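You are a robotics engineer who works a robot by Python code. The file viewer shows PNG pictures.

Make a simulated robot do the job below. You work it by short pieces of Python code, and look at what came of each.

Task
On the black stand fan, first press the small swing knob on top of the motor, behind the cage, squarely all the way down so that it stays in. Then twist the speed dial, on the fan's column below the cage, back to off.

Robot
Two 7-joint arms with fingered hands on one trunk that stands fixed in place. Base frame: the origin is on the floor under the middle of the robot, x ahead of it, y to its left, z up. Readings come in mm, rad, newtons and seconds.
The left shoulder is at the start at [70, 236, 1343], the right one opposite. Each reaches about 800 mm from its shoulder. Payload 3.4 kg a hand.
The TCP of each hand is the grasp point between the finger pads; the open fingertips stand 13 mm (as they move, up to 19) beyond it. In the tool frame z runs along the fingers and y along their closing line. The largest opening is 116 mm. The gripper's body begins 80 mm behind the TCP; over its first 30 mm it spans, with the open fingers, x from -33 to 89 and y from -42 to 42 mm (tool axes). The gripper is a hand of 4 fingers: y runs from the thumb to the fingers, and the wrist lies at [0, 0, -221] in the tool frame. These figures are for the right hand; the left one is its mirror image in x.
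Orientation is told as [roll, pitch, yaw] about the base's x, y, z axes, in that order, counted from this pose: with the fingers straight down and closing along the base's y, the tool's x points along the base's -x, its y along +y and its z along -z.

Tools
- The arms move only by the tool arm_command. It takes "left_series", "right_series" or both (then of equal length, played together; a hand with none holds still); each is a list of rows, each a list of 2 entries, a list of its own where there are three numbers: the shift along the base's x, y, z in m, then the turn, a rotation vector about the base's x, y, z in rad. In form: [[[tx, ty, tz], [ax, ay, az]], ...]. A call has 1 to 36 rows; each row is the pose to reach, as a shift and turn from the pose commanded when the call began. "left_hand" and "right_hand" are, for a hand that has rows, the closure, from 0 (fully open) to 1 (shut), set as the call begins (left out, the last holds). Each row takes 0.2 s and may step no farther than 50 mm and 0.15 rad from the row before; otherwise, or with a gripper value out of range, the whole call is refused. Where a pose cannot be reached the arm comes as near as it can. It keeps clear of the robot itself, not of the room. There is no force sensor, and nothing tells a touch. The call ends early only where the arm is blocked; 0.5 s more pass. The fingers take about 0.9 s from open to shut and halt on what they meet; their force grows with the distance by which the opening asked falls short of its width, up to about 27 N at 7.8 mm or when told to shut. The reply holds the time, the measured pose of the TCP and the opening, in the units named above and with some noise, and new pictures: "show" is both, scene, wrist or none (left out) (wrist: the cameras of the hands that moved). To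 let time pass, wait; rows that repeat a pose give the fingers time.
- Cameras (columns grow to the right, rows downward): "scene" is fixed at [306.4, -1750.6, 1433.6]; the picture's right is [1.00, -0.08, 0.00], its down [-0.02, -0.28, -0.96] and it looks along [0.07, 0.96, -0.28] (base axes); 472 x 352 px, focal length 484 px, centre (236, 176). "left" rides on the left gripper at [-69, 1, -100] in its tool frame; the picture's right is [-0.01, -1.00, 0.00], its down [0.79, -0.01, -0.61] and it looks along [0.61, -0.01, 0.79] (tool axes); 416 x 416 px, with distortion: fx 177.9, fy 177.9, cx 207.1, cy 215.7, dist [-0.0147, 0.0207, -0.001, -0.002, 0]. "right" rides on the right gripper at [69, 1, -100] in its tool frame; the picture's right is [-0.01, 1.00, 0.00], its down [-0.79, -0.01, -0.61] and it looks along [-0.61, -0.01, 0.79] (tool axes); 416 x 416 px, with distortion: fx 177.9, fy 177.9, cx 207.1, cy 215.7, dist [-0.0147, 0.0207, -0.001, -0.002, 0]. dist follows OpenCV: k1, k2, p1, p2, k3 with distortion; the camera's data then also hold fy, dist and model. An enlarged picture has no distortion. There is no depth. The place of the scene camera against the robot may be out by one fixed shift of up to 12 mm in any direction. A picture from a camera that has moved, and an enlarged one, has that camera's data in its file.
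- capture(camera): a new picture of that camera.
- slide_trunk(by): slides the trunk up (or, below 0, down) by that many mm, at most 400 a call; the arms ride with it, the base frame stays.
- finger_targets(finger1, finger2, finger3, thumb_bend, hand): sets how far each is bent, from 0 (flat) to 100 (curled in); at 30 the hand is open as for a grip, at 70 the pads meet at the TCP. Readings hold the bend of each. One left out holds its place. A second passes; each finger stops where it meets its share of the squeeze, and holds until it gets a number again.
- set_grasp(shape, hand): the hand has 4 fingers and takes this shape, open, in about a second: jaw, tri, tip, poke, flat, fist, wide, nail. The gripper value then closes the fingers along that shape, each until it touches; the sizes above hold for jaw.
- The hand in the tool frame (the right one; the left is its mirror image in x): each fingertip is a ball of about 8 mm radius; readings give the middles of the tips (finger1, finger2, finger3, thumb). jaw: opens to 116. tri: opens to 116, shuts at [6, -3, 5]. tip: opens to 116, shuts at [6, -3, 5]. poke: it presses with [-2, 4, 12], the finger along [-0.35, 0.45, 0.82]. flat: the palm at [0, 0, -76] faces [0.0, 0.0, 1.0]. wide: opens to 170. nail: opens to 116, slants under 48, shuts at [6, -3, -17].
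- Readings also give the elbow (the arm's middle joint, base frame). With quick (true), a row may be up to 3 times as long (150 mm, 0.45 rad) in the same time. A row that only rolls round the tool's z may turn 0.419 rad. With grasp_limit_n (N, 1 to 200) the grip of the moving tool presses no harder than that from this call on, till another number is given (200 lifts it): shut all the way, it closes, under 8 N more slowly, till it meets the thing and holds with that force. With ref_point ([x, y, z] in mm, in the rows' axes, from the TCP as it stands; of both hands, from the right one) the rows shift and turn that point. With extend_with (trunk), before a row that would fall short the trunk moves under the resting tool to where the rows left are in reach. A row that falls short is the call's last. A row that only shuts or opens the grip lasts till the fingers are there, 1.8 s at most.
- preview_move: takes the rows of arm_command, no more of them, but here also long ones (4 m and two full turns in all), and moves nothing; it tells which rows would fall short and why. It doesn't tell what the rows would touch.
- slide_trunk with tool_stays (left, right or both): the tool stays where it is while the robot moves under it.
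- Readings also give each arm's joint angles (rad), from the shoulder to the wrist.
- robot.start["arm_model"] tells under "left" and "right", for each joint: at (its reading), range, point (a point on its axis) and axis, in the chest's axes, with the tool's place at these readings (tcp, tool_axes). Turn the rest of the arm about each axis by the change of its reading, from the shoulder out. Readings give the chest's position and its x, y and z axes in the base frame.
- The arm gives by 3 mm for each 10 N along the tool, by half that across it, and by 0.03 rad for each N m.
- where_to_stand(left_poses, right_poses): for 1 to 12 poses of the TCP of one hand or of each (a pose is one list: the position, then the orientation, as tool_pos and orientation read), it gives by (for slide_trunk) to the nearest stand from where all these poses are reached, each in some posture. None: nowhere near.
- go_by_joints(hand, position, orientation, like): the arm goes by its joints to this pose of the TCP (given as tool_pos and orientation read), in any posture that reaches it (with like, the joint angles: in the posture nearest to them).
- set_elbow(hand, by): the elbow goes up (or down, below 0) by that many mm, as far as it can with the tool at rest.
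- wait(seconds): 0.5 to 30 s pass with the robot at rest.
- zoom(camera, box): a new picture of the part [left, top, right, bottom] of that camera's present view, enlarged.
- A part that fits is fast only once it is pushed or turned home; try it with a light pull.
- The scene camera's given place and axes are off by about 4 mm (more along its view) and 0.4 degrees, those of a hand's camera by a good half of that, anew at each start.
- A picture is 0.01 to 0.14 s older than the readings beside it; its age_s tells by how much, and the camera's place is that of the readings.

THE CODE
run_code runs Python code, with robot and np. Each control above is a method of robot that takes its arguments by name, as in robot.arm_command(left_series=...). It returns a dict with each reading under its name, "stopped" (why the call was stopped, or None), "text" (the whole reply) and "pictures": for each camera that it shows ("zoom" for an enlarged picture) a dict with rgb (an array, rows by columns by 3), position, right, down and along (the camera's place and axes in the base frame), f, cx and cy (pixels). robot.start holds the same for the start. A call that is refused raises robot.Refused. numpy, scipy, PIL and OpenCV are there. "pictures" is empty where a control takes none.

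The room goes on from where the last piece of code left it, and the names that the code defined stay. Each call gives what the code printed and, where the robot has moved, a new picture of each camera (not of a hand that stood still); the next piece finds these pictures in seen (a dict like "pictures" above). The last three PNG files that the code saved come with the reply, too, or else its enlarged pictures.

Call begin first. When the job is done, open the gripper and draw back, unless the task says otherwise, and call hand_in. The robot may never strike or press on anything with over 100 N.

Request:
begin()

```text
The code runs in /workdir/runs/start0.
clock: 0.0
left_tool_pos: [486.5, -19.9, 1235.2]
left_orientation: [0.0, -0.001, 0.0]
left_gripper_width: 115.9
left_shape: jaw
left_bend: [30.0, 30.0, 30.0, 30.0]
left_fingertips: [[-19.1, 65.9, 5.9], [19.9, 66.4, 5.2], [19.0, -65.7, 5.3], [-19.3, -66.1, 5.4]]
left_joint angles: [1.979, 0.129, -1.761, 1.281, -1.147, 1.564, -0.459]
left_elbow: [323.4, 243.1, 1447.4]
right_tool_pos: [371.7, -445.6, 1203.2]
right_orientation: [0.003, 0.002, 0.001]
right_gripper_width: 115.9
right_shape: jaw
right_bend: [30.0, 30.0, 30.0, 30.0]
right_fingertips: [[19.4, 65.6, 4.7], [-18.7, 66.4, 4.3], [-18.8, -65.7, 4.4], [19.4, -66.1, 4.4]]
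right_joint angles: [0.552, 1.744, -0.382, 1.941, -1.37, 1.679, 1.873]
right_elbow: [75.8, -506.8, 1389.8]
trunk travel left (down, up): [-850.0, 90.0]
chest position: [2.6, -2.8, 1344.3]
chest axes: [[1.0, 0.0002, -0.0024], [-0.0002, 1.0, 0.0017], [0.0024, -0.0017, 1.0]]
at 0 s; pictures: scene, right, left
```

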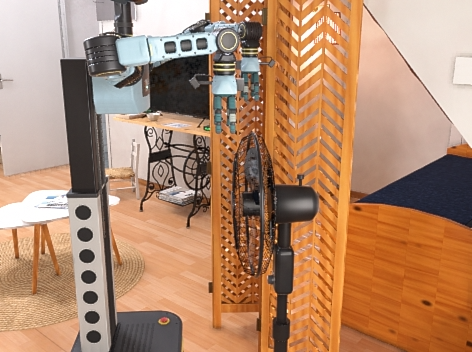

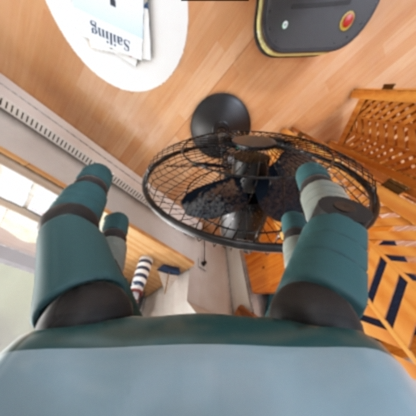

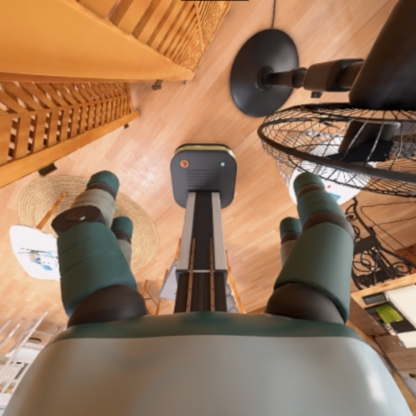

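```python
import json
print({k:(v if k not in('pictures',) else None) for k,v in robot.start.items() if k not in ('text',)})
for k,p in robot.start['pictures'].items():
    print(k,{a:b for a,b in p.items() if a!='rgb'})
r=robot.zoom(camera='scene',box=[220,120,340,300])
r=robot.zoom(camera='scene',box=[260,165,330,235])
r=robot.zoom(camera='scene',box=[250,235,320,305])
```

```text
{'stopped': None, 'clock': 0.0, 'left_tool_pos': [486.5, -19.9, 1235.2], 'left_orientation': [0.0, -0.001, 0.0], 'left_gripper_width': 115.9, 'left_shape': 'jaw', 'left_bend': [30.0, 30.0, 30.0, 30.0], 'left_fingertips': [[-19.1, 65.9, 5.9], [19.9, 66.4, 5.2], [19.0, -65.7, 5.3], [-19.3, -66.1, 5.4]], 'left_joint angles': [1.979, 0.129, -1.761, 1.281, -1.147, 1.564, -0.459], 'left_elbow': [323.4, 243.1, 1447.4], 'right_tool_pos': [371.7, -445.6, 1203.2], 'right_orientation': [0.003, 0.002, 0.001], 'right_gripper_width': 115.9, 'right_shape': 'jaw', 'right_bend': [30.0, 30.0, 30.0, 30.0], 'right_fingertips': [[19.4, 65.6, 4.7], [-18.7, 66.4, 4.3], [-18.8, -65.7, 4.4], [19.4, -66.1, 4.4]], 'right_joint angles': [0.552, 1.744, -0.382, 1.941, -1.37, 1.679, 1.873], 'right_elbow': [75.8, -506.8, 1389.8], 'trunk travel left (down, up)': [-850.0, 90.0], 'chest position': [2.6, -2.8, 1344.3], 'chest axes': [[1.0, 0.0002, -0.0024], [-0.0002, 1.0, 0.0017], [0.0024, -0.0017, 1.0]], 'pictures': None, 'arm_model': {'left': {'at': [1.98008, 0.12985, -1.76139, 1.28107, -1.14598, 1.56382, -0.45937], 'range': [[-1.15192, 2.96706], [-0.40143, 2.56563], [-2.56563, 2.56563], [0.03491, 2.51327], [-2.86234, 2.86234], [-2.00713, 2.00713], [-3.00197, 3.00197]], 'point': [[66.8, 171.5, 0.0], [66.8, 238.4, -0.2], [141.3, 249.1, 32.4], [320.8, 246.1, 104.8], [387.3, 170.6, 116.5], [478.9, -14.4, 115.9], [479.2, -14.5,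 60.9]], 'axis': [[0.0, -1.0, 0.0017], [-0.4001, 0.0016, 0.9165], [-0.9087, -0.1301, -0.3965], [0.3704, 0.1862, -0.91], [-0.4439, 0.8961, 0.0027], [0.8961, 0.4439, 0.0027], [-0.0043, 0.0026, 1.0]], 'slides': [False, False, False, False, False, False, False], 'tcp': [479.9, -14.9, -105.5], 'tool_axes': [[-1.0, -0.0006, -0.0043], [-0.0006, 1.0, -0.0026], [0.0043, -0.0026, -1.0]]}, 'right': {'at': [0.5524, 1.74428, -0.38275, 1.94133, -1.36939, 1.67883, 1.87344], 'range': [[-1.15192, 2.96706], [-0.40143, 2.56563], [-2.56563, 2.56563], [0.03491, 2.51327], [-2.86234, 2.86234], [-2.00713, 2.00713], [-3.00197, 3.00197]], 'point': [[66.8, -166.9, 0.5], [66.8, -233.8, 0.7], [59.3, -314.6, 12.8], [70.1, -505.0, 46.3], [170.0, -503.1, 62.8], [365.7, -441.9, 85.6], [365.9, -442.0, 30.6]], 'axis': [[0.0, -1.0, 0.0017], [-0.85, -0.0009, -0.5267], [-0.0909, -0.9847, 0.1484], [-0.1639, 0.1618, 0.9731], [0.9485, 0.2968, 0.1104], [-0.2983, 0.9545, -0.0032], [0.0035, -0.0023, -1.0]], 'slides': [False, False, False, False, False, False, False], 'tcp': [366.5, -442.4, -135.8], 'tool_axes': [[-1.0, -0.0002, -0.0035], [-0.0002, 1.0, -0.0023], [0.0035, -0.0023, -1.0]]}}}
scene {'position': array([  306.4, -1750.6,  1433.6]), 'right': array([ 0.9971, -0.0764,  0.    ]), 'down': array([-0.0211, -0.2753, -0.9611]), 'along': array([ 0.0734,  0.9583, -0.2761]), 'f': 483.6, 'cx': 236.0, 'cy': 176.0, 'age_s': 0.1}
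right {'position': array([ 303.3, -446.9, 1303.7]), 'right': array([9.5e-03, 1.0e+00, 4.0e-04]), 'down': array([ 0.7954, -0.0078,  0.606 ]), 'along': array([ 0.606 , -0.0055, -0.7955]), 'f': 177.9, 'cx': 207.1, 'cy': 215.7, 'fy': 177.9, 'dist': array([-0.0147,  0.0207, -0.001 , -0.002 ,  0.    ]), 'model': 'radial', 'age_s': 0.092}
left {'position': array([ 554.8,  -18.9, 1335.2]), 'right': array([ 0.0087, -1.    , -0.0014]), 'down': array([-0.7942, -0.0078,  0.6077]), 'along': array([-0.6077, -0.0042, -0.7942]), 'f': 177.9, 'cx': 207.1, 'cy': 215.7, 'fy': 177.9, 'dist': array([-0.0147,  0.0207, -0.001 , -0.002 ,  0.    ]), 'model': 'radial', 'age_s': 0.078}
at 2 s; pictures: 002_zoom.png, 003_zoom.png, 004_zoom.png
```

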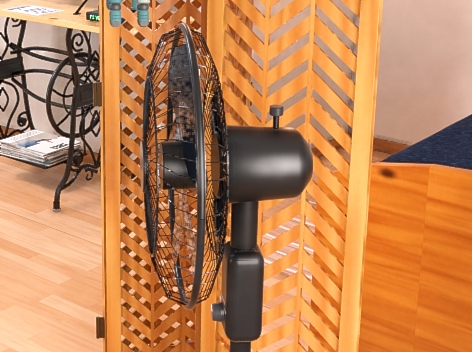

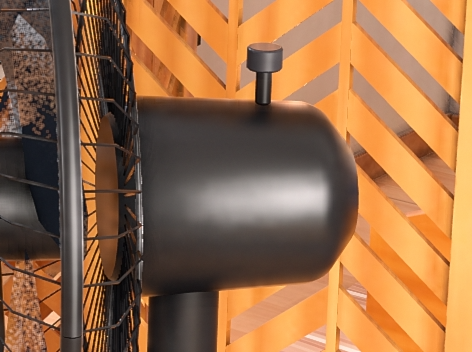

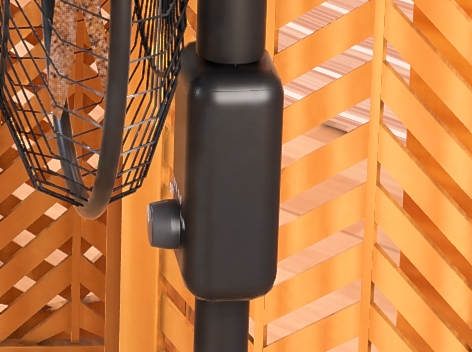

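```python
import cv2
from PIL import Image
from scipy.spatial.transform import Rotation as Rot
def ray(p,u,v):
    if 'dist' in p and p.get('dist') is not None:
        K=np.array([[p['f'],0,p['cx']],[0,p.get('fy',p['f']),p['cy']],[0,0,1]])
        x,y=cv2.undistortPoints(np.array([[[u,v]]],float),K,np.array(p['dist'],float))[0,0]
    else:
        x=(u-p['cx'])/p['f'];y=(v-p['cy'])/p['f']
    d=np.array(p['along'])+x*np.array(p['right'])+y*np.array(p['down'])
    return np.array(p['position'],float),d/np.linalg.norm(d)
def tri(rays):
    A=np.zeros((3,3));b=np.zeros(3)
    for o,d in rays:
        M=np.eye(3)-np.outer(d,d);A+=M;b+=M@o
    X=np.linalg.solve(A,b)
    return X,[float(np.linalg.norm(np.cross(X-o,d))) for o,d in rays]
def proj(p,X):
    d=np.array(X,float)-p['position']
    c=np.array([d@p['right'],d@p['down'],d@p['along']])
    if 'dist' in p and p.get('dist') is not None:
        K=np.array([[p['f'],0,p['cx']],[0,p.get('fy',p['f']),p['cy']],[0,0,1]])
        return cv2.projectPoints(c.reshape(1,3),np.zeros(3),np.zeros(3),K,np.array(p['dist'],float))[0].ravel()
    return np.array([p['cx']+p['f']*c[0]/c[2],p['cy']+p['f']*c[1]/c[2]])
Z={}
def zm(name,cam,box):
    r=robot.zoom(camera=cam,box=box);Z[name]=r['pictures']['zoom'];print(name,{a:b for a,b in Z[name].items() if a!='rgb'},Z[name]['rgb'].shape);return Z[name]
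zm('r0','right',[140,80,380,320]);zm('l0','left',[220,0,416,196]);zm('s0','scene',[260,165,330,235])
```

```text
r0 {'position': array([ 303.2, -447. , 1304. ]), 'right': array([0.0094, 1.    , 0.0014]), 'down': array([ 0.7961, -0.0084,  0.6051]), 'along': array([ 0.6051, -0.0046, -0.7962]), 'f': 307.7, 'cx': 116.2, 'cy': 234.5, 'age_s': 0.104} (416, 416, 3)
l0 {'position': array([ 554.9,  -18.6, 1335.1]), 'right': array([ 0.0088, -0.9999, -0.0024]), 'down': array([-0.7935, -0.0084,  0.6086]), 'along': array([-0.6085, -0.0035, -0.7936]), 'f': 382.3, 'cx': -27.9, 'cy': 452.1, 'age_s': 0.086} (416, 416, 3)
s0 {'position': array([  306.4, -1750.6,  1433.6]), 'right': array([ 0.9971, -0.0764,  0.    ]), 'down': array([-0.0211, -0.2753, -0.9611]), 'along': array([ 0.0734,  0.9583, -0.2761]), 'f': 2431.6, 'cx': -60.7, 'cy': 55.3, 'age_s': 0.081} (352, 472, 3)
at 4 s; pictures: 005_zoom.png, 006_zoom.png, 007_zoom.png
```

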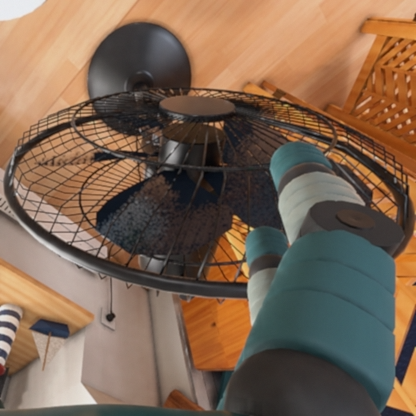

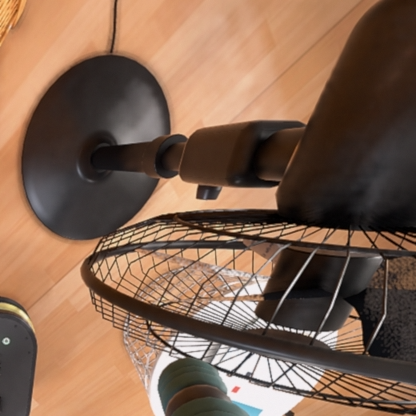

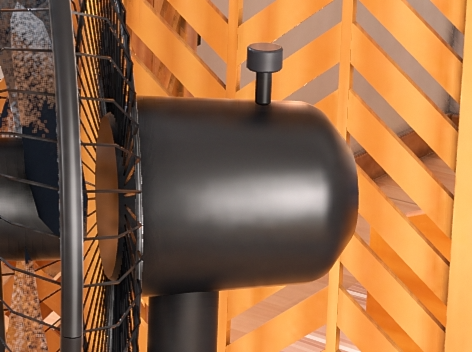

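```python
S=robot.start['pictures']
print('dial',tri([ray(Z['l0'],208,193),ray(S['scene'],270.5,279.5)]))
print('base',tri([ray(Z['l0'],100,157),ray(Z['r0'],142,85)]))
o,d=ray(Z['s0'],264,48)
for y in (-450,-400,-350,-300,-250):
    print(o+d*(y-o[1])/d[1])
print('hubcap',tri([ray(Z['r0'],197,107),ray(S['scene'],285+(146-236)/1.956-5,210+(165-176)/1.956)]))
o,d=ray(S['scene'],254,132)
for y in (-450,-400,-350,-300,-250):
    print(o+d*(y-o[1])/d[1])
```

```text
dial (array([ 522.4086936 , -352.46796511,  680.22996241]), [2.9471131275088873, 2.9471131275087505])
base (array([ 558.52720192, -353.1740038 ,   51.24493987]), [3.996938555743529, 3.996938555743566])
[ 589.57996115 -450.         1059.1308455 ]
[ 600.46647357 -400.         1044.73483003]
[ 611.35298599 -350.         1030.33881456]
[ 622.23949842 -300.         1015.94279908]
[ 633.12601084 -250.         1001.54678361]
hubcap (array([ 403.47608651, -355.868045  ,  940.547594  ]), [3.7111943280861643, 3.71119432808613])
[ 455.53747197 -450.         1183.35663227]
[ 461.2708824  -400.         1173.73632749]
[ 467.00429282 -350.         1164.11602272]
[ 472.73770325 -300.         1154.49571795]
[ 478.47111367 -250.         1144.87541318]
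at 4 s; pictures: none, as the robot has not moved
```

```python
def floor(p,u,v,z=0):
    o,d=ray(p,u,v);return (o+d*(z-o[2])/d[2]).round()
for uv in [(193,76),(139,114),(228,0),(130,85)]:print('L',uv,floor(S['left'],*uv))
for uv in [(215,328),(222,329),(262,331)]:print('S',uv,floor(S['scene'],*uv))
for uv in [(352,93),(290,130),(335,148),(380,5),(258,50)]:print('R',uv,floor(S['right'],*uv))
for k in S: Image.fromarray(S[k]['rgb']).resize((S[k]['rgb'].shape[1]*2,S[k]['rgb'].shape[0]*2),Image.LANCZOS).save(f'big_{k}.png')
```

```text
L (193, 76) [570.  65.   0.]
L (139, 114) [370. 428.   0.]
L (228, 0) [ 849. -118.    0.]
L (130, 85) [522. 447.   0.]
S (215, 328) [365. 419.   0.]
S (222, 329) [400. 408.   0.]
S (262, 331) [602. 375.   0.]
R (352, 93) [379. 427.   0.]
R (290, 130) [575. 112.   0.]
R (335, 148) [697. 468.   0.]
R (380, 5) [ 61. 373.   0.]
R (258, 50) [ 181. -170.    0.]
at 4 s; pictures: big_scene.png, big_right.png, big_left.png
```

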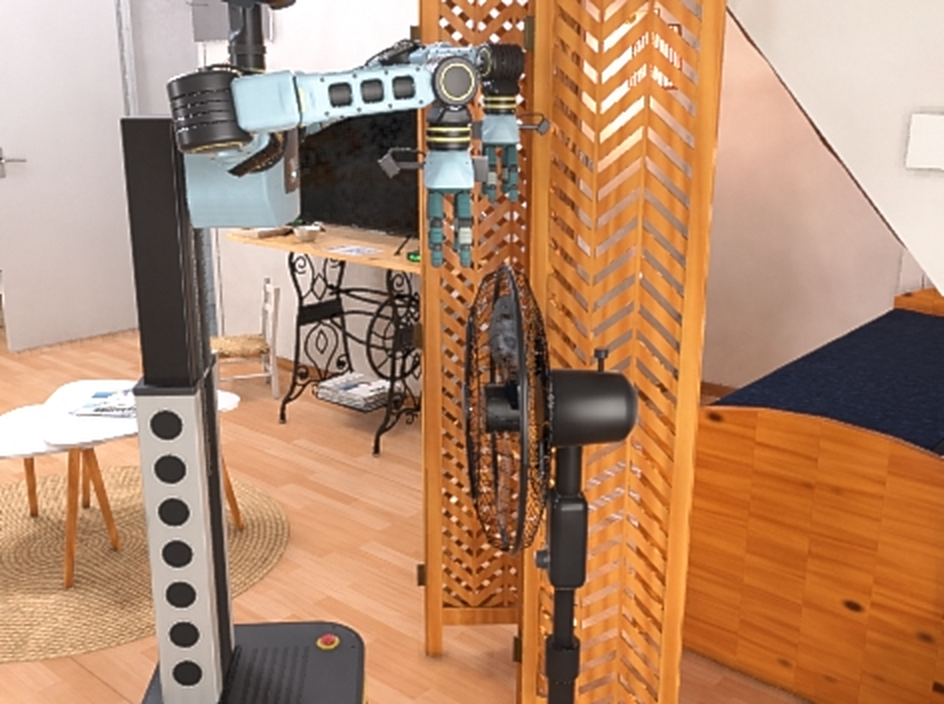

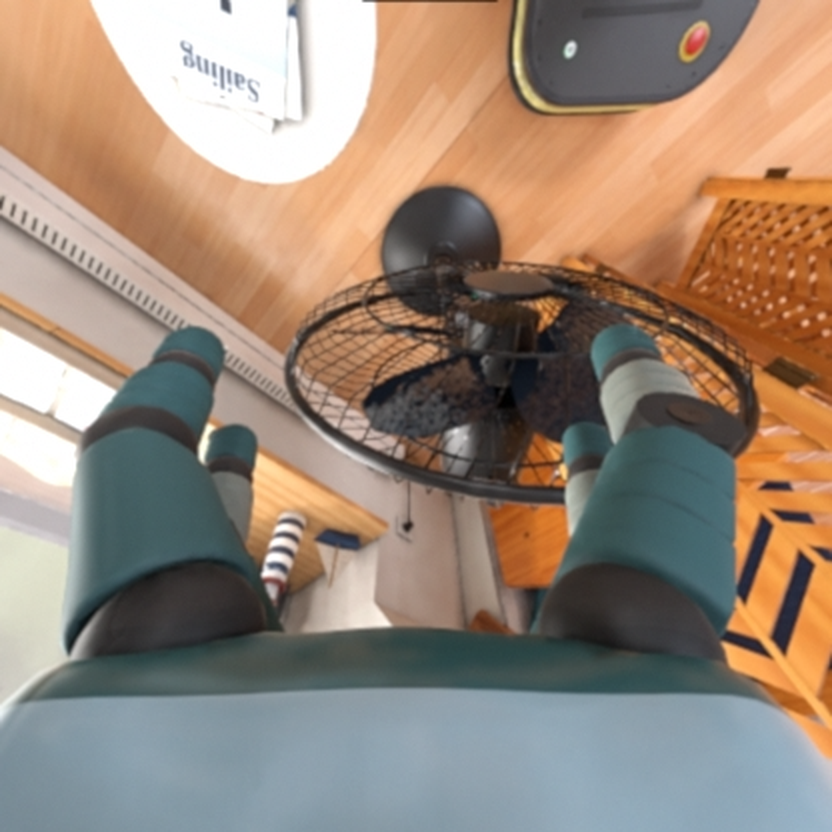

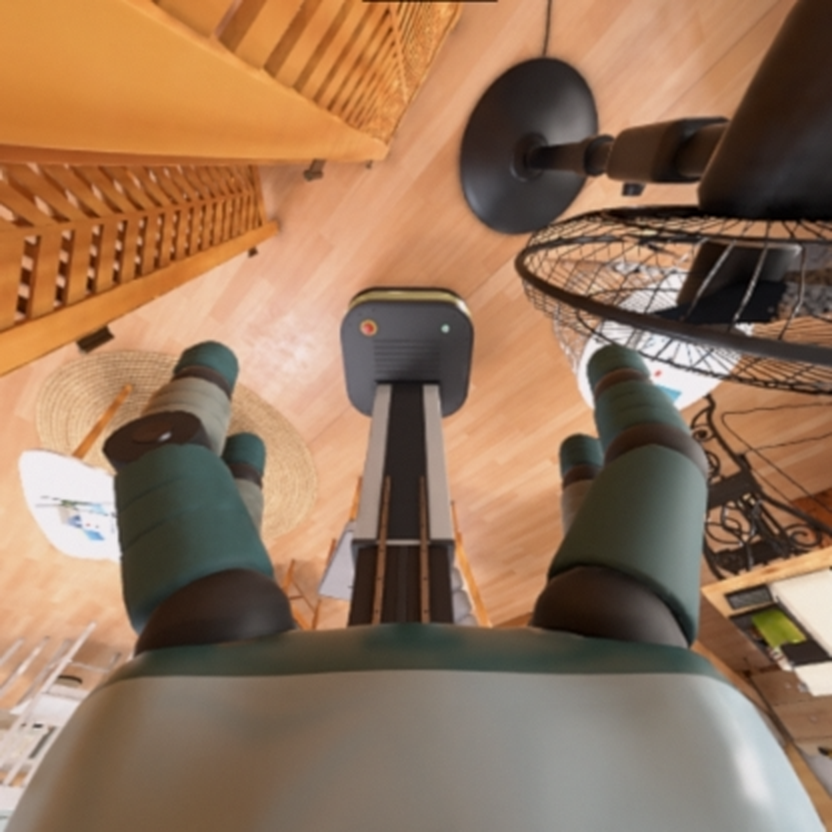

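```python
R0=np.diag([-1.,1,-1])
def Rof(o): return Rot.from_euler('xyz',o).as_matrix()@R0
def Oof(R): return Rot.from_matrix(R@R0.T).as_euler('xyz')
ST=dict(robot.start)
def upd(r):
    global ST
    ST=r
    return r
def show(r=None,h='right'):
    r=r or ST
    print('t',r['clock'],'stop',r['stopped'],h,r[h+'_tool_pos'],r[h+'_orientation'],'w',r[h+'_gripper_width'],'q',r[h+'_joint angles'],'elb',r[h+'_elbow'],'chest',r['chest position'])
def rows(dp,rv=(0,0,0),step=40,astep=0.12,n=None):
    dp=np.array(dp,float);rv=np.array(rv,float)
    n=n or max(1,int(np.ceil(max(np.linalg.norm(dp)/step,np.linalg.norm(rv)/astep))))
    return [[(dp*i/n/1000).tolist(),(rv*i/n).tolist()] for i in range(1,n+1)]
def mv(h,dp,rv=(0,0,0),step=40,astep=0.12,n=None,**kw):
    r=upd(robot.arm_command(**{h+'_series':rows(dp,rv,step,astep,n)},**kw));show(r,h);return r
r=robot.preview_move(left_series=rows([-170,80,0]));print(r['text'])
r=upd(robot.set_grasp(shape='poke',hand='right'));print(r['text'])
zm('p','scene',[190,50,280,150]);
```

```text
every row is in reach
left fingertips at the last pose, as now bent (base frame): [[333.0, 128.0, 1231.0], [295.0, 128.0, 1231.0], [295.0, -4.0, 1231.0], [333.0, -4.0, 1231.0]]
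clock: 7.8
left_tool_pos: [486.6, -19.5, 1235.2]
left_orientation: [0.002, 0.001, 0.0]
left_gripper_width: 115.9
left_shape: jaw
left_bend: [30.0, 30.0, 30.0, 30.0]
left_fingertips: [[-19.1, 65.9, 5.9], [19.9, 66.4, 5.2], [19.0, -65.7, 5.3], [-19.3, -66.1, 5.4]]
left_joint angles: [1.979, 0.129, -1.761, 1.279, -1.145, 1.566, -0.461]
left_elbow: [323.4, 243.1, 1447.4]
right_tool_pos: [371.4, -445.6, 1203.4]
right_orientation: [0.003, 0.002, 0.001]
right_gripper_width: 0.0
right_shape: poke
right_bend: [72.0, 73.0, 73.0, 24.0]
right_fingertips: [[19.4, 13.6, -18.8], [-19.2, 12.5, -16.5], [-18.7, -12.2, -17.4], [1.5, 1.9, 6.3]]
right_joint angles: [0.552, 1.744, -0.382, 1.941, -1.368, 1.681, 1.873]
right_elbow: [75.3, -507.6, 1385.6]
trunk travel left (down, up): [-850.0, 90.0]
chest position: [2.6, -2.8, 1344.3]
chest axes: [[1.0, 0.0, -0.0024], [0.0, 1.0, 0.0017], [0.0024, -0.0017, 1.0]]
p {'position': array([  306.4, -1750.6,  1433.6]), 'right': array([ 0.9971, -0.0764,  0.    ]), 'down': array([-0.0211, -0.2753, -0.9611]), 'along': array([ 0.0734,  0.9583, -0.2761]), 'f': 1702.1, 'cx': 239.5, 'cy': 443.5, 'age_s': 0.074} (352, 472, 3)
at 8 s; pictures: scene, right, 010_zoom.png
```

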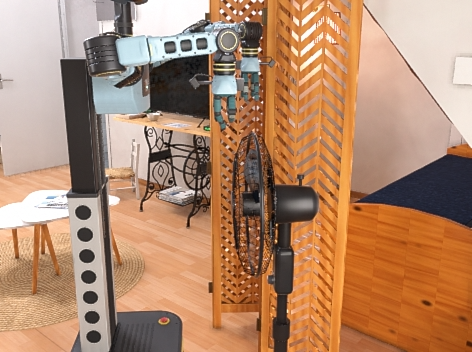

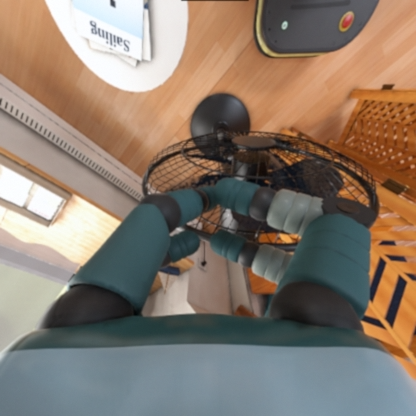

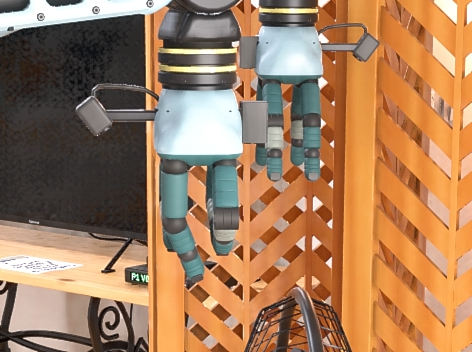

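```python
mv('left',[-190,60,0]);
def target_rows(h,pos,R,step=40,astep=0.12,n=None):
    dp=np.array(pos,float)-np.array(ST[h+'_tool_pos'])
    rv=Rot.from_matrix(R@Rof(ST[h+'_orientation']).T).as_rotvec()
    return rows(dp,rv,step,astep,n)
def path_rows(h,wps,step=40,astep=0.12):
    p0=np.array(ST[h+'_tool_pos']);Ra=Rof(ST[h+'_orientation']);p=p0;Rp=Ra;out=[]
    for pos,R in wps:
        pos=np.array(pos,float);rv=Rot.from_matrix(R@Rp.T).as_rotvec()
        n=max(1,int(np.ceil(max(np.linalg.norm(pos-p)/step,np.linalg.norm(rv)/astep))))
        for i in range(1,n+1):
            Ri=Rot.from_rotvec(rv*i/n).as_matrix()@Rp
            out.append([((p+(pos-p)*i/n-p0)/1000).tolist(),Rot.from_matrix(Ri@Ra.T).as_rotvec().tolist()])
        p=pos;Rp=R
    return out
def go(h,wps,step=40,astep=0.12,**kw):
    r=upd(robot.arm_command(**{h+'_series':path_rows(h,wps,step,astep)},**kw));show(r,h);return r
def pv(h,wps,step=40,astep=0.12):
    print(robot.preview_move(**{h+'_series':path_rows(h,wps,step,astep)})['text'])
Rz=lambda a:Rot.from_euler('z',a,degrees=True).as_matrix()
Rx=lambda a:Rot.from_euler('x',a,degrees=True).as_matrix()
Ry=lambda a:Rot.from_euler('y',a,degrees=True).as_matrix()
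Rp=Rx(-20)@Rz(45)@R0
print(Rp@np.array([-.35,.45,.82]),Rp@np.array([0,0,-221]),Rp@np.array([69,1,-100]))
pv('right',[([380,-440,1235],R0),([600,-360,1235],Rp),([611,-350,1120],Rp),([611,-350,1010],Rp)])
```

```text
t 12.0 stop None left [294.7, 41.8, 1236.1] [0.002, 0.001, 0.0] w 115.9 q [2.152, 0.518, -1.66, 2.19, -1.04, 1.456, 0.047] elb [283.8, 345.7, 1480.8] chest [2.3, -1.2, 1343.1]
[-0.07071068  0.2511139  -0.96402376] [  0.          75.58645167 207.67206919] [-49.49747468 -10.98147133 110.41470594]
every row is in reach
right fingertips at the last pose, as now bent (base frame): [[588.0, -346.0, 1033.0], [615.0, -322.0, 1024.0], [632.0, -338.0, 1030.0], [609.0, -351.0, 1007.0]]
at 12 s; pictures: scene, left
```

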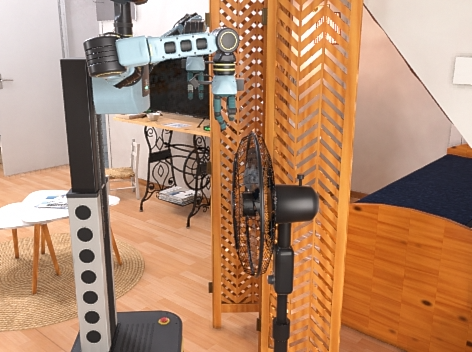

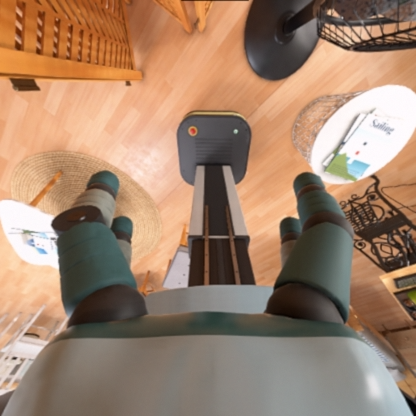

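```python
go('right',[([380,-440,1240],R0),([600,-360,1240],Rp)],step=30)
go('right',[([611,-350,1150],Rp)],step=30)
zm('s1','scene',[240,90,360,210]);zm('r1','right',[120,100,300,280]);
```

```text
t 16.9 stop None right [599.1, -360.9, 1240.8] [-0.255, 0.243, 0.749] w 0.0 q [1.785, 0.599, -1.602, 0.967, -1.819, 1.857, 1.087] elb [306.9, -367.3, 1395.5] chest [2.5, -1.7, 1345.5]
t 18.4 stop None right [612.0, -350.1, 1149.3] [-0.254, 0.246, 0.757] w 0.0 q [1.627, 0.569, -1.628, 0.953, -1.847, 1.702, 1.145] elb [315.9, -358.6, 1353.5] chest [4.0, -1.5, 1345.8]
s1 {'position': array([  306.4, -1750.6,  1433.6]), 'right': array([ 0.9971, -0.0764,  0.    ]), 'down': array([-0.0211, -0.2753, -0.9611]), 'along': array([ 0.0734,  0.9583, -0.2761]), 'f': 1418.4, 'cx': 48.3, 'cy': 252.3, 'age_s': 0.099} (352, 472, 3)
r1 {'position': array([ 563.6, -359.5, 1260.9]), 'right': array([-0.7022,  0.668 , -0.2465]), 'down': array([0.5654, 0.7336, 0.377 ]), 'along': array([ 0.4326,  0.1254, -0.8928]), 'f': 409.8, 'cx': 200.5, 'cy': 266.6, 'age_s': 0.101} (416, 416, 3)
at 18 s; pictures: scene, right, 017_zoom.png, 018_zoom.png
```

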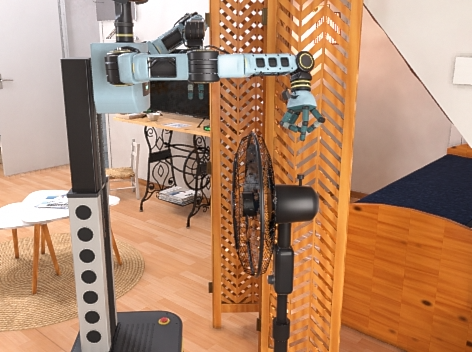

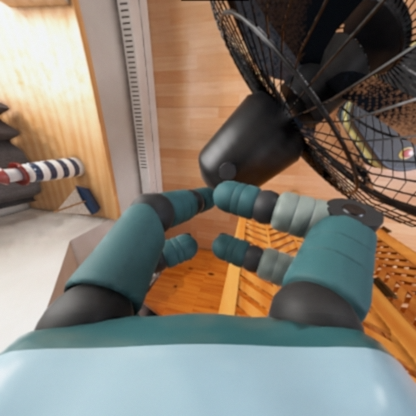

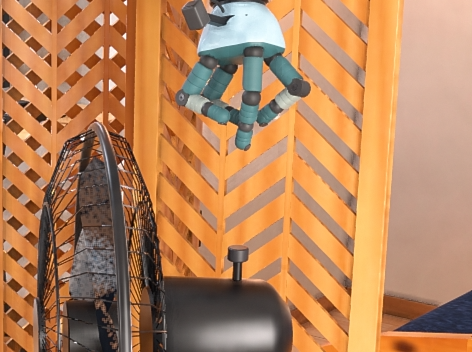

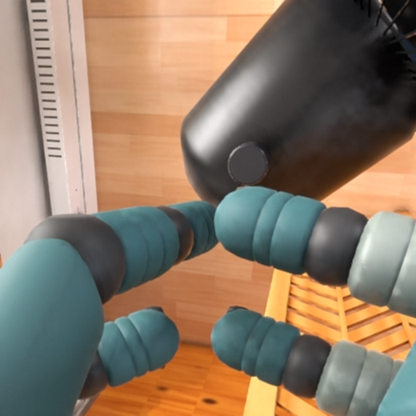

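```python
def tip(h='right',i=3):
    return np.array(ST[h+'_tool_pos'])+Rof(ST[h+'_orientation'])@np.array(ST[h+'_fingertips'][i])
print('knob',tri([ray(Z['s1'],238,248.5),ray(Z['r1'],248,163)]))
print('tip',tip(),proj(Z['s1'],tip()),proj(Z['r1'],tip()))
zm('r1b','right',[195,140,265,210]);zm('s1b','scene',[270,122,330,192]);
print(proj(Z['s1b'],tip()))
```

```text
knob (array([ 610.53645103, -355.5699598 , 1031.45164645]), [0.06646087498906772, 0.06646087498924752])
tip [ 610.52182874 -352.02652428 1144.67901375] [241.42831185 140.42645212] [202.76950436 227.90376743]
r1b {'position': array([ 563.3, -359.6, 1260.8]), 'right': array([-0.7021,  0.668 , -0.2465]), 'down': array([0.565 , 0.7334, 0.3781]), 'along': array([ 0.4333,  0.1262, -0.8923]), 'f': 1053.6, 'cx': 71.3, 'cy': 449.2, 'age_s': 0.08} (416, 416, 3)
s1b {'position': array([  306.4, -1750.6,  1433.6]), 'right': array([ 0.9971, -0.0764,  0.    ]), 'down': array([-0.0211, -0.2753, -0.9611]), 'along': array([ 0.0734,  0.9583, -0.2761]), 'f': 2431.6, 'cx': -85.8, 'cy': 271.5, 'age_s': 0.074} (352, 472, 3)
[245.28488656  79.71226804]
at 20 s; pictures: 020_zoom.png, 021_zoom.png
```

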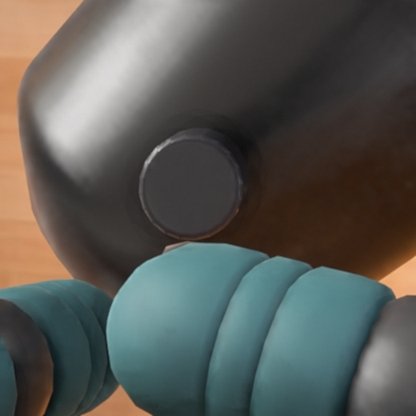

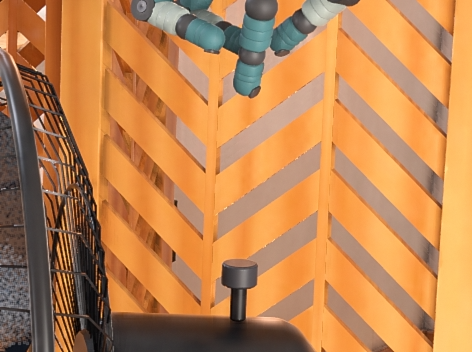

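```python
K=np.array([610,-355.5,1033.])
mv('right',K+[0,0,8+27]-tip(),step=20);print(tip())
zm('r2','right',[170,150,270,250]);zm('s2','scene',[270,140,330,200]);
print(proj(Z['s2'],tip()),proj(Z['s2'],K),proj(Z['r2'],tip()),proj(Z['r2'],K))
```

```text
t 24.6 stop None right [608.9, -350.8, 1073.0] [-0.254, 0.246, 0.757] w 0.0 q [1.496, 0.569, -1.655, 0.946, -1.878, 1.566, 1.185] elb [312.7, -357.2, 1322.5] chest [3.7, -1.4, 1345.8]
[ 607.42182874 -352.72652428 1068.37901375]
r2 {'position': array([ 559.7, -363. , 1183. ]), 'right': array([-0.7018,  0.6686, -0.2458]), 'down': array([0.5657, 0.7328, 0.3779]), 'along': array([ 0.4329,  0.1261, -0.8926]), 'f': 737.5, 'cx': 153.7, 'cy': 273.0, 'age_s': 0.081} (416, 416, 3)
s2 {'position': array([  306.4, -1750.6,  1433.6]), 'right': array([ 0.9971, -0.0764,  0.    ]), 'down': array([-0.0211, -0.2753, -0.9611]), 'along': array([ 0.0734,  0.9583, -0.2761]), 'f': 2836.9, 'cx': -139.5, 'cy': 211.2, 'age_s': 0.076} (352, 472, 3)
[235.55155013 133.27625259] [239.05962086 200.66097414] [162.90802512 220.82850161] [184.70473327 165.94123939]
at 25 s; pictures: scene, right, 023_zoom.png, 024_zoom.png
```

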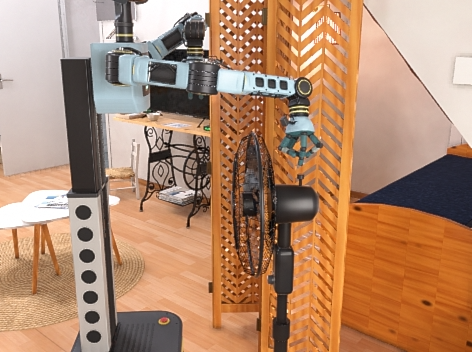

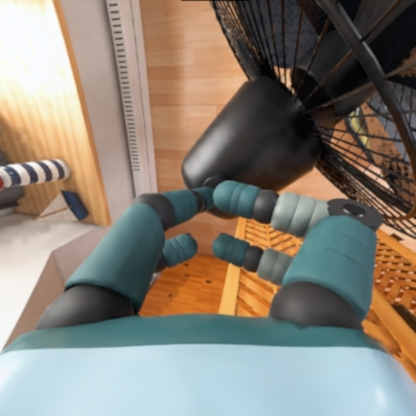

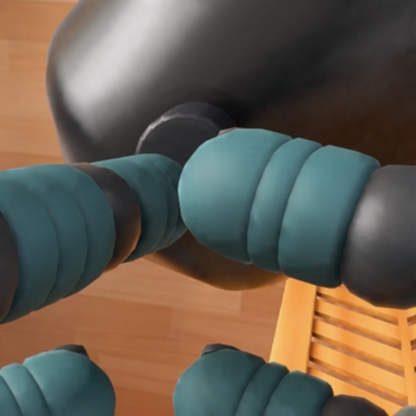

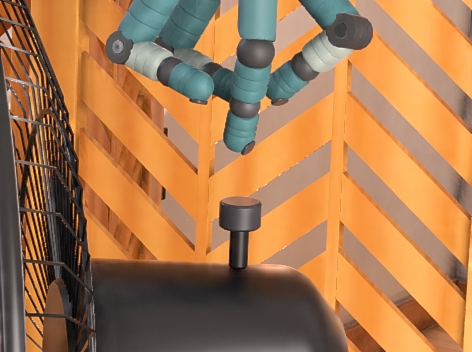

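```python
mv('right',[1.8,-2.8,-20],step=10);print(tip())
for i in range(2):
    upd(robot.wait(seconds=0.5));print(tip())
zm('r3','right',[170,150,270,250]);zm('s3','scene',[270,145,330,205]);
print(proj(Z['s3'],tip()),proj(Z['s3'],K),proj(Z['r3'],tip()),proj(Z['r3'],K))
```

```text
t 27.6 stop None right [612.0, -356.5, 1054.5] [-0.253, 0.246, 0.757] w 0.0 q [1.463, 0.541, -1.658, 0.883, -1.883, 1.524, 1.164] elb [315.7, -352.8, 1315.8] chest [3.9, -1.4, 1345.8]
[ 610.518282   -358.42290587 1049.87864254]
[ 610.52182874 -358.42652428 1049.87901375]
[ 610.52182874 -358.42652428 1049.87901375]
r3 {'position': array([ 563.7, -366.4, 1163.9]), 'right': array([-0.703 ,  0.6674, -0.2458]), 'down': array([0.5642, 0.7338, 0.3785]), 'along': array([ 0.433 ,  0.1274, -0.8924]), 'f': 737.5, 'cx': 153.7, 'cy': 273.0, 'age_s': 0.076} (416, 416, 3)
s3 {'position': array([  306.4, -1750.6,  1433.6]), 'right': array([ 0.9971, -0.0764,  0.    ]), 'down': array([-0.0211, -0.2753, -0.9611]), 'along': array([ 0.0734,  0.9583, -0.2761]), 'f': 2836.9, 'cx': -139.5, 'cy': 181.9, 'age_s': 0.091} (352, 472, 3)
[242.42517242 141.37899692] [239.05962086 171.36097414] [156.29002212 207.73176567] [190.51308811 190.71698844]
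at 29 s; pictures: scene, right, 029_zoom.png, 030_zoom.png
```

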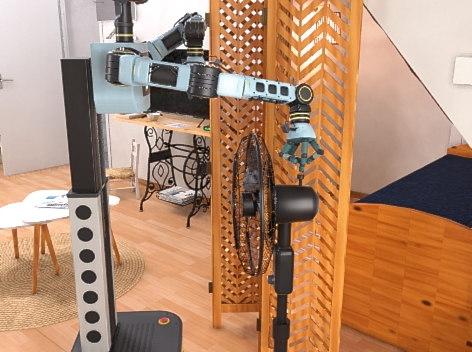

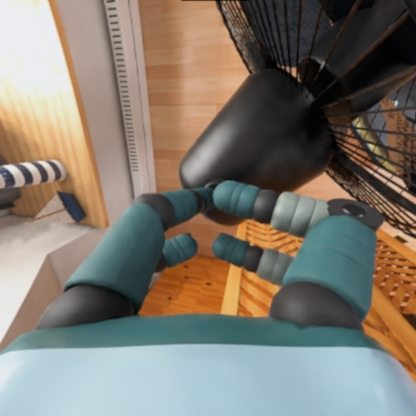

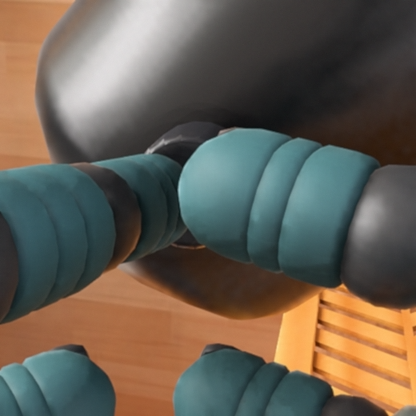

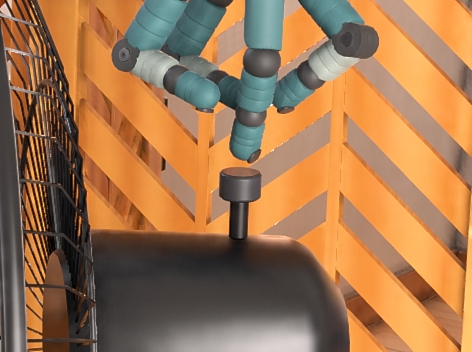

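```python
mv('right',[-1.8,2.4,-4],n=2);print(tip(),ST['right_fingertips'][3])
zm('r4','right',[170,150,270,250]);zm('s4','scene',[270,145,330,205]);
print(proj(Z['s4'],tip()),proj(Z['s4'],K),proj(Z['r4'],tip()),proj(Z['r4'],K))
```

```text
t 31.5 stop None right [611.7, -352.7, 1050.9] [-0.253, 0.247, 0.759] w 0.0 q [1.456, 0.541, -1.662, 0.895, -1.887, 1.518, 1.178] elb [317.5, -352.6, 1314.4] chest [3.8, -1.3, 1345.8]
[ 610.21877873 -354.62904504 1046.28104245] [1.2, 0.9, 5.0]
r4 {'position': array([ 563.2, -363.5, 1161.6]), 'right': array([-0.7026,  0.6677, -0.246 ]), 'down': array([0.5647, 0.7335, 0.3783]), 'along': array([ 0.433 ,  0.1269, -0.8924]), 'f': 737.5, 'cx': 153.7, 'cy': 273.0, 'age_s': 0.089} (416, 416, 3)
s4 {'position': array([  306.4, -1750.6,  1433.6]), 'right': array([ 0.9971, -0.0764,  0.    ]), 'down': array([-0.0211, -0.2753, -0.9611]), 'along': array([ 0.0734,  0.9583, -0.2761]), 'f': 2836.9, 'cx': -139.5, 'cy': 181.9, 'age_s': 0.084} (352, 472, 3)
[240.07951559 146.18415446] [239.05962086 171.36097414] [161.14763402 210.35284514] [175.902266   184.34630502]
at 32 s; pictures: scene, right, 033_zoom.png, 034_zoom.png
```

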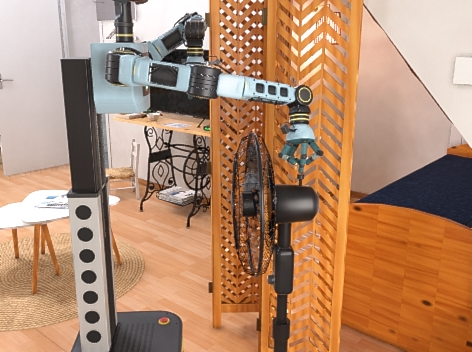

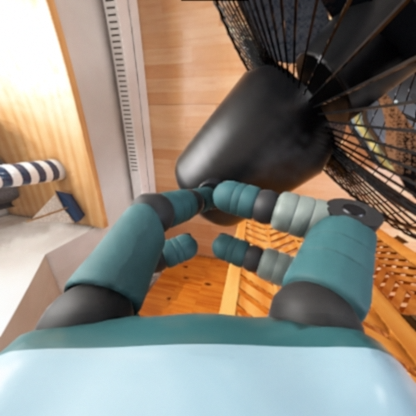

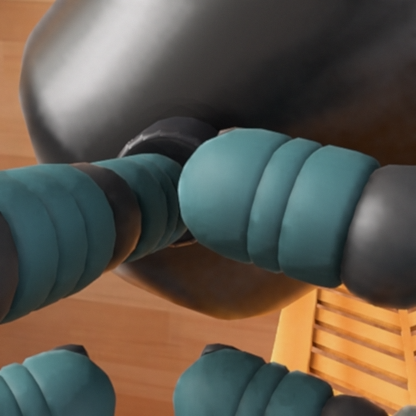

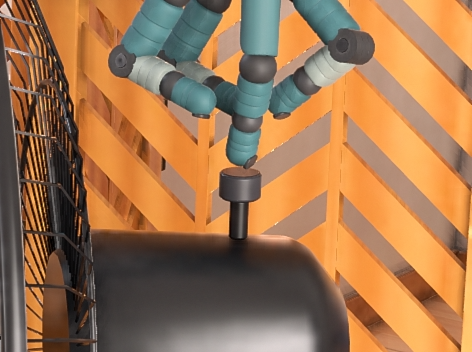

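```python
mv('right',[0,0,-8],n=3);print(tip(),ST['right_fingertips'][3],ST['right_bend'])
zm('s5','scene',[270,145,330,205]);zm('r5','right',[170,150,270,250]);
```

```text
t 34.5 stop None right [609.9, -352.0, 1042.7] [-0.256, 0.246, 0.756] w 0.0 q [1.442, 0.534, -1.663, 0.885, -1.89, 1.504, 1.182] elb [317.0, -352.3, 1309.5] chest [3.5, -1.4, 1345.8]
[ 609.4192766  -354.73144014 1037.95045899] [1.0, -0.3, 5.4] [73.0, 73.0, 73.0, 30.0]
s5 {'position': array([  306.4, -1750.6,  1433.6]), 'right': array([ 0.9971, -0.0764,  0.    ]), 'down': array([-0.0211, -0.2753, -0.9611]), 'along': array([ 0.0734,  0.9583, -0.2761]), 'f': 2836.9, 'cx': -139.5, 'cy': 181.9, 'age_s': 0.069} (352, 472, 3)
r5 {'position': array([ 561.7, -363.5, 1153.3]), 'right': array([-0.7025,  0.6672, -0.2476]), 'down': array([0.5649, 0.7343, 0.3763]), 'along': array([ 0.433 ,  0.1244, -0.8928]), 'f': 737.5, 'cx': 153.7, 'cy': 273.0, 'age_s': 0.081} (416, 416, 3)
at 35 s; pictures: scene, right, 037_zoom.png, 038_zoom.png
```

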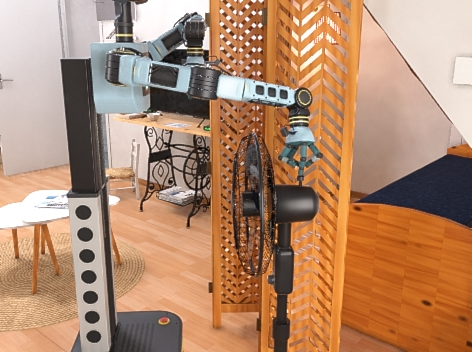

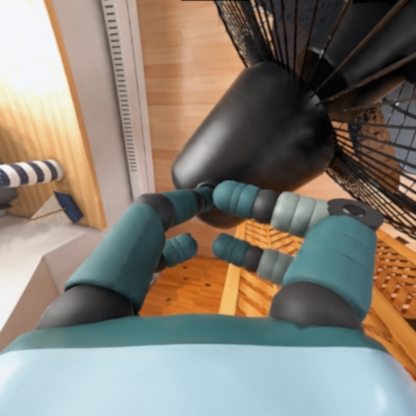

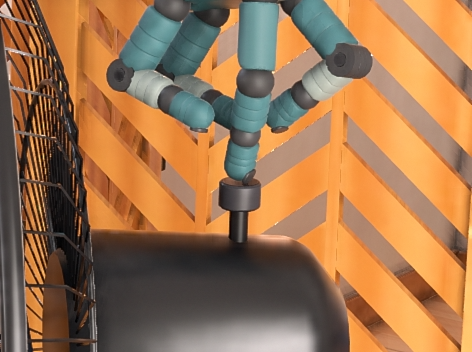

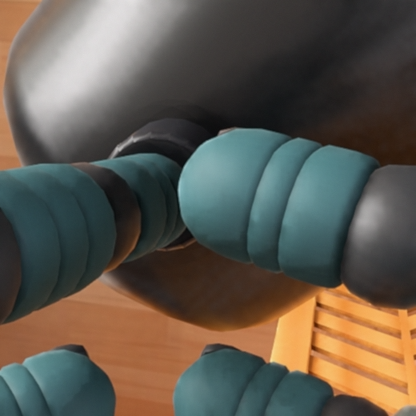

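```python
ims=[]
def caprow(p):
    a=p['rgb'].astype(float)[:,223:228].mean(1)
    dark=(a[:,0]-a[:,2])<35
    rr=[i for i in range(180,260) if dark[i] and a[i].max()<130]
    # end of first dark run
    e=rr[0]
    while e+1 in rr: e+=1
    return rr[0],e
print(caprow(Z['s4']),caprow(Z['s5']))
zprev=tip()[2];prev=caprow(Z['s5'])
for k in range(4):
    mv('right',[0,0,-5],n=1);t=tip()
    p=robot.zoom(camera='scene',box=[270,145,330,205])['pictures']['zoom'];ims.append(p['rgb'][130:270,170:310])
    c=caprow(p);print(k,t,ST['right_fingertips'][3],ST['right_bend'],c)
    if zprev-t[2]<3.0 or c[0]-prev[0]<5: break
    zprev=t[2];prev=c
mv('right',[0,0,45],n=3)
p=robot.zoom(camera='scene',box=[270,145,330,205])['pictures']['zoom'];ims.append(p['rgb'][130:270,170:310])
Image.fromarray(np.hstack(ims)).resize((280*len(ims),280),Image.LANCZOS).save('press.png')
```

```text
(180, 199) (183, 209)
t 37.6 stop None right [611.2, -351.7, 1038.5] [-0.255, 0.247, 0.757] w 0.0 q [1.433, 0.527, -1.663, 0.871, -1.89, 1.494, 1.178] elb [315.8, -350.8, 1305.8] chest [3.9, -0.4, 1343.6]
0 [ 610.14599955 -353.53938414 1033.31485304] [0.7, 0.8, 5.5] [73.0, 73.0, 73.0, 25.0] (192, 216)
t 38.4 stop None right [613.1, -351.0, 1033.1] [-0.256, 0.244, 0.756] w 0.0 q [1.426, 0.52, -1.665, 0.857, -1.892, 1.485, 1.175] elb [316.9, -347.9, 1305.6] chest [4.1, -0.0, 1343.6]
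1 [ 612.05938282 -352.83156851 1027.9093861 ] [0.7, 0.8, 5.5] [73.0, 73.0, 73.0, 30.0] (184, 187)
t 39.7 stop None right [612.1, -353.6, 1078.7] [-0.255, 0.244, 0.756] w 0.0 q [1.501, 0.565, -1.648, 0.934, -1.88, 1.573, 1.175] elb [315.9, -358.6, 1323.4] chest [4.7, -1.6, 1344.8]
at 40 s; pictures: scene, right, press.png
```

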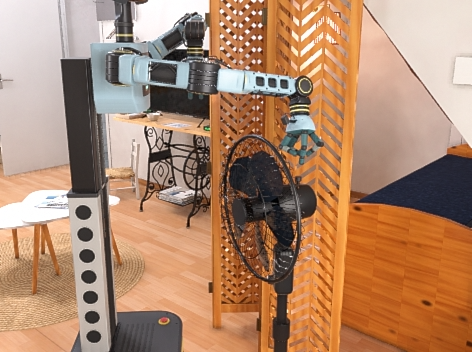

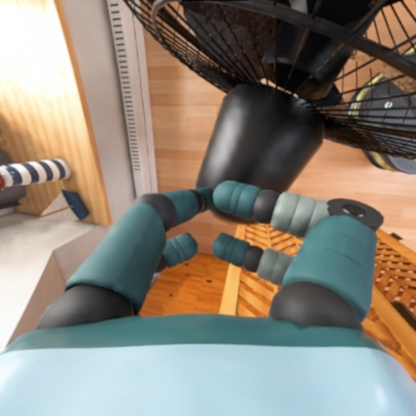

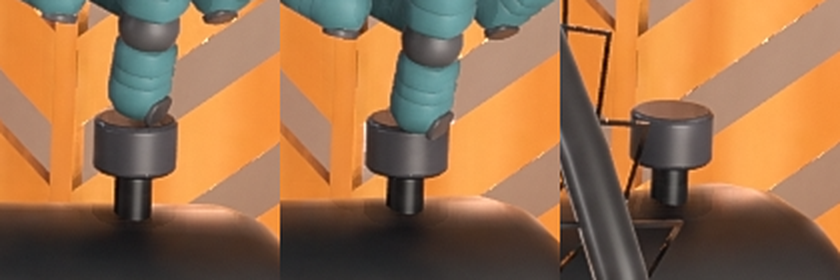

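```python
go('right',[([600,-355,1240],Rp)],step=40)
fr=[];T=[]
for i in range(24):
    r=upd(robot.wait(seconds=0.6))
    p=robot.zoom(camera='scene',box=[210,120,340,300])
    fr.append(p['pictures']['zoom']);T.append(p['clock'] if 'clock' in p else r['clock'])
print(T)
tiles=[cv2.resize(f['rgb'][:,100:372],(204,264),interpolation=cv2.INTER_AREA) for f in fr]
Image.fromarray(np.vstack([np.hstack(tiles[i:i+8]) for i in (0,8,16)])).save('swing.png')
```

```text
t 43.4 stop None right [601.2, -355.2, 1239.5] [-0.247, 0.246, 0.76] w 0.0 q [1.805, 0.574, -1.637, 0.944, -1.785, 1.852, 1.08] elb [309.1, -361.1, 1396.8] chest [3.4, -0.9, 1340.7]
[44.0, 44.7, 45.3, 46.0, 46.6, 47.2, 47.9, 48.5, 49.2, 49.8, 50.5, 51.1, 51.8, 52.4, 53.0, 53.7, 54.3, 55.0, 55.6, 56.3, 56.9, 57.5, 58.2, 58.8]
at 59 s; pictures: scene, right, swing.png
```

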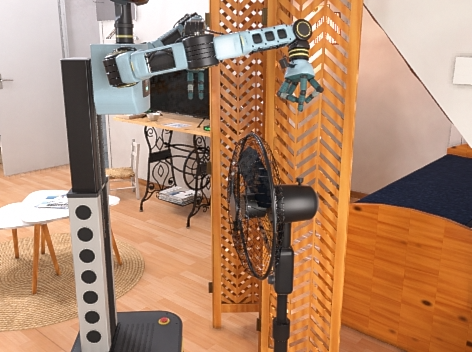

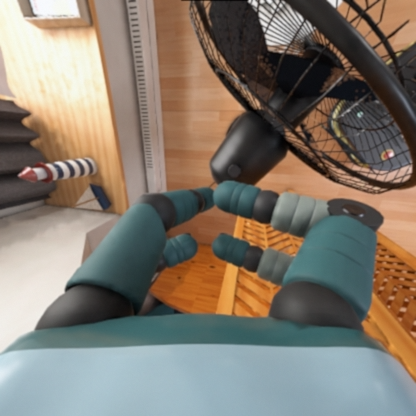

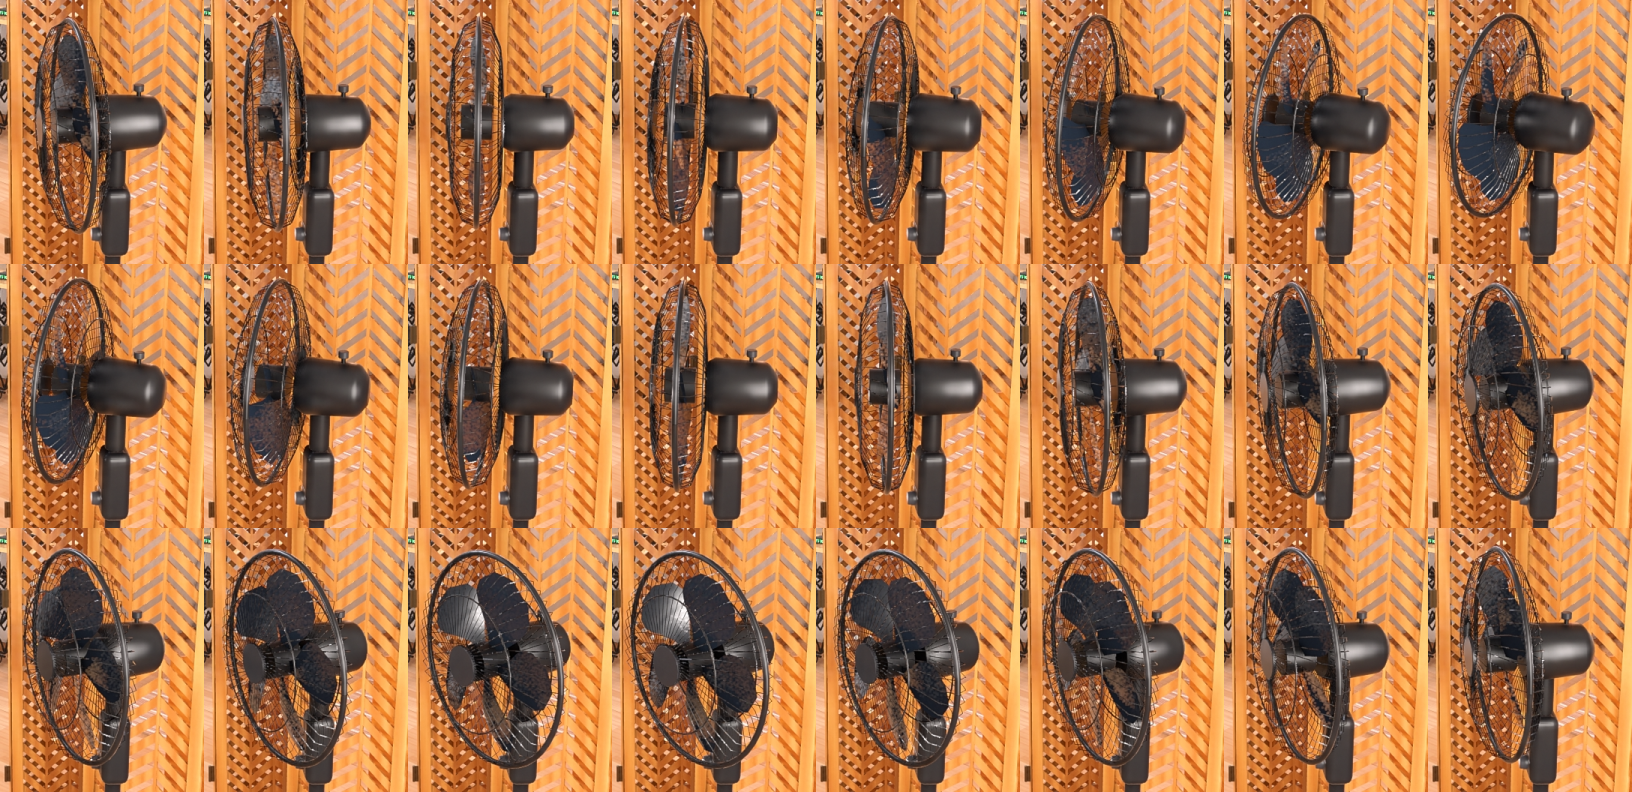

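```python
fr=[]
for i in range(14):
    r=upd(robot.wait(seconds=0.5))
    p=robot.zoom(camera='scene',box=[270,145,330,205])
    fr.append(p['pictures']['zoom'])
tiles=[Z['s2']['rgb'][179:299,180:300],Z['s5']['rgb'][150:270,180:300],ims[0][20:140,10:130],ims[1][20:140,10:130]]+[f['rgb'][150:270,180:300] for f in fr]
tiles=[cv2.resize(t,(240,240),interpolation=cv2.INTER_CUBIC) for t in tiles]
Image.fromarray(np.vstack([np.hstack(tiles[i:i+6]) for i in (0,6,12)])).save('knob.png')
```

```text
at 69 s; pictures: scene, knob.png
```

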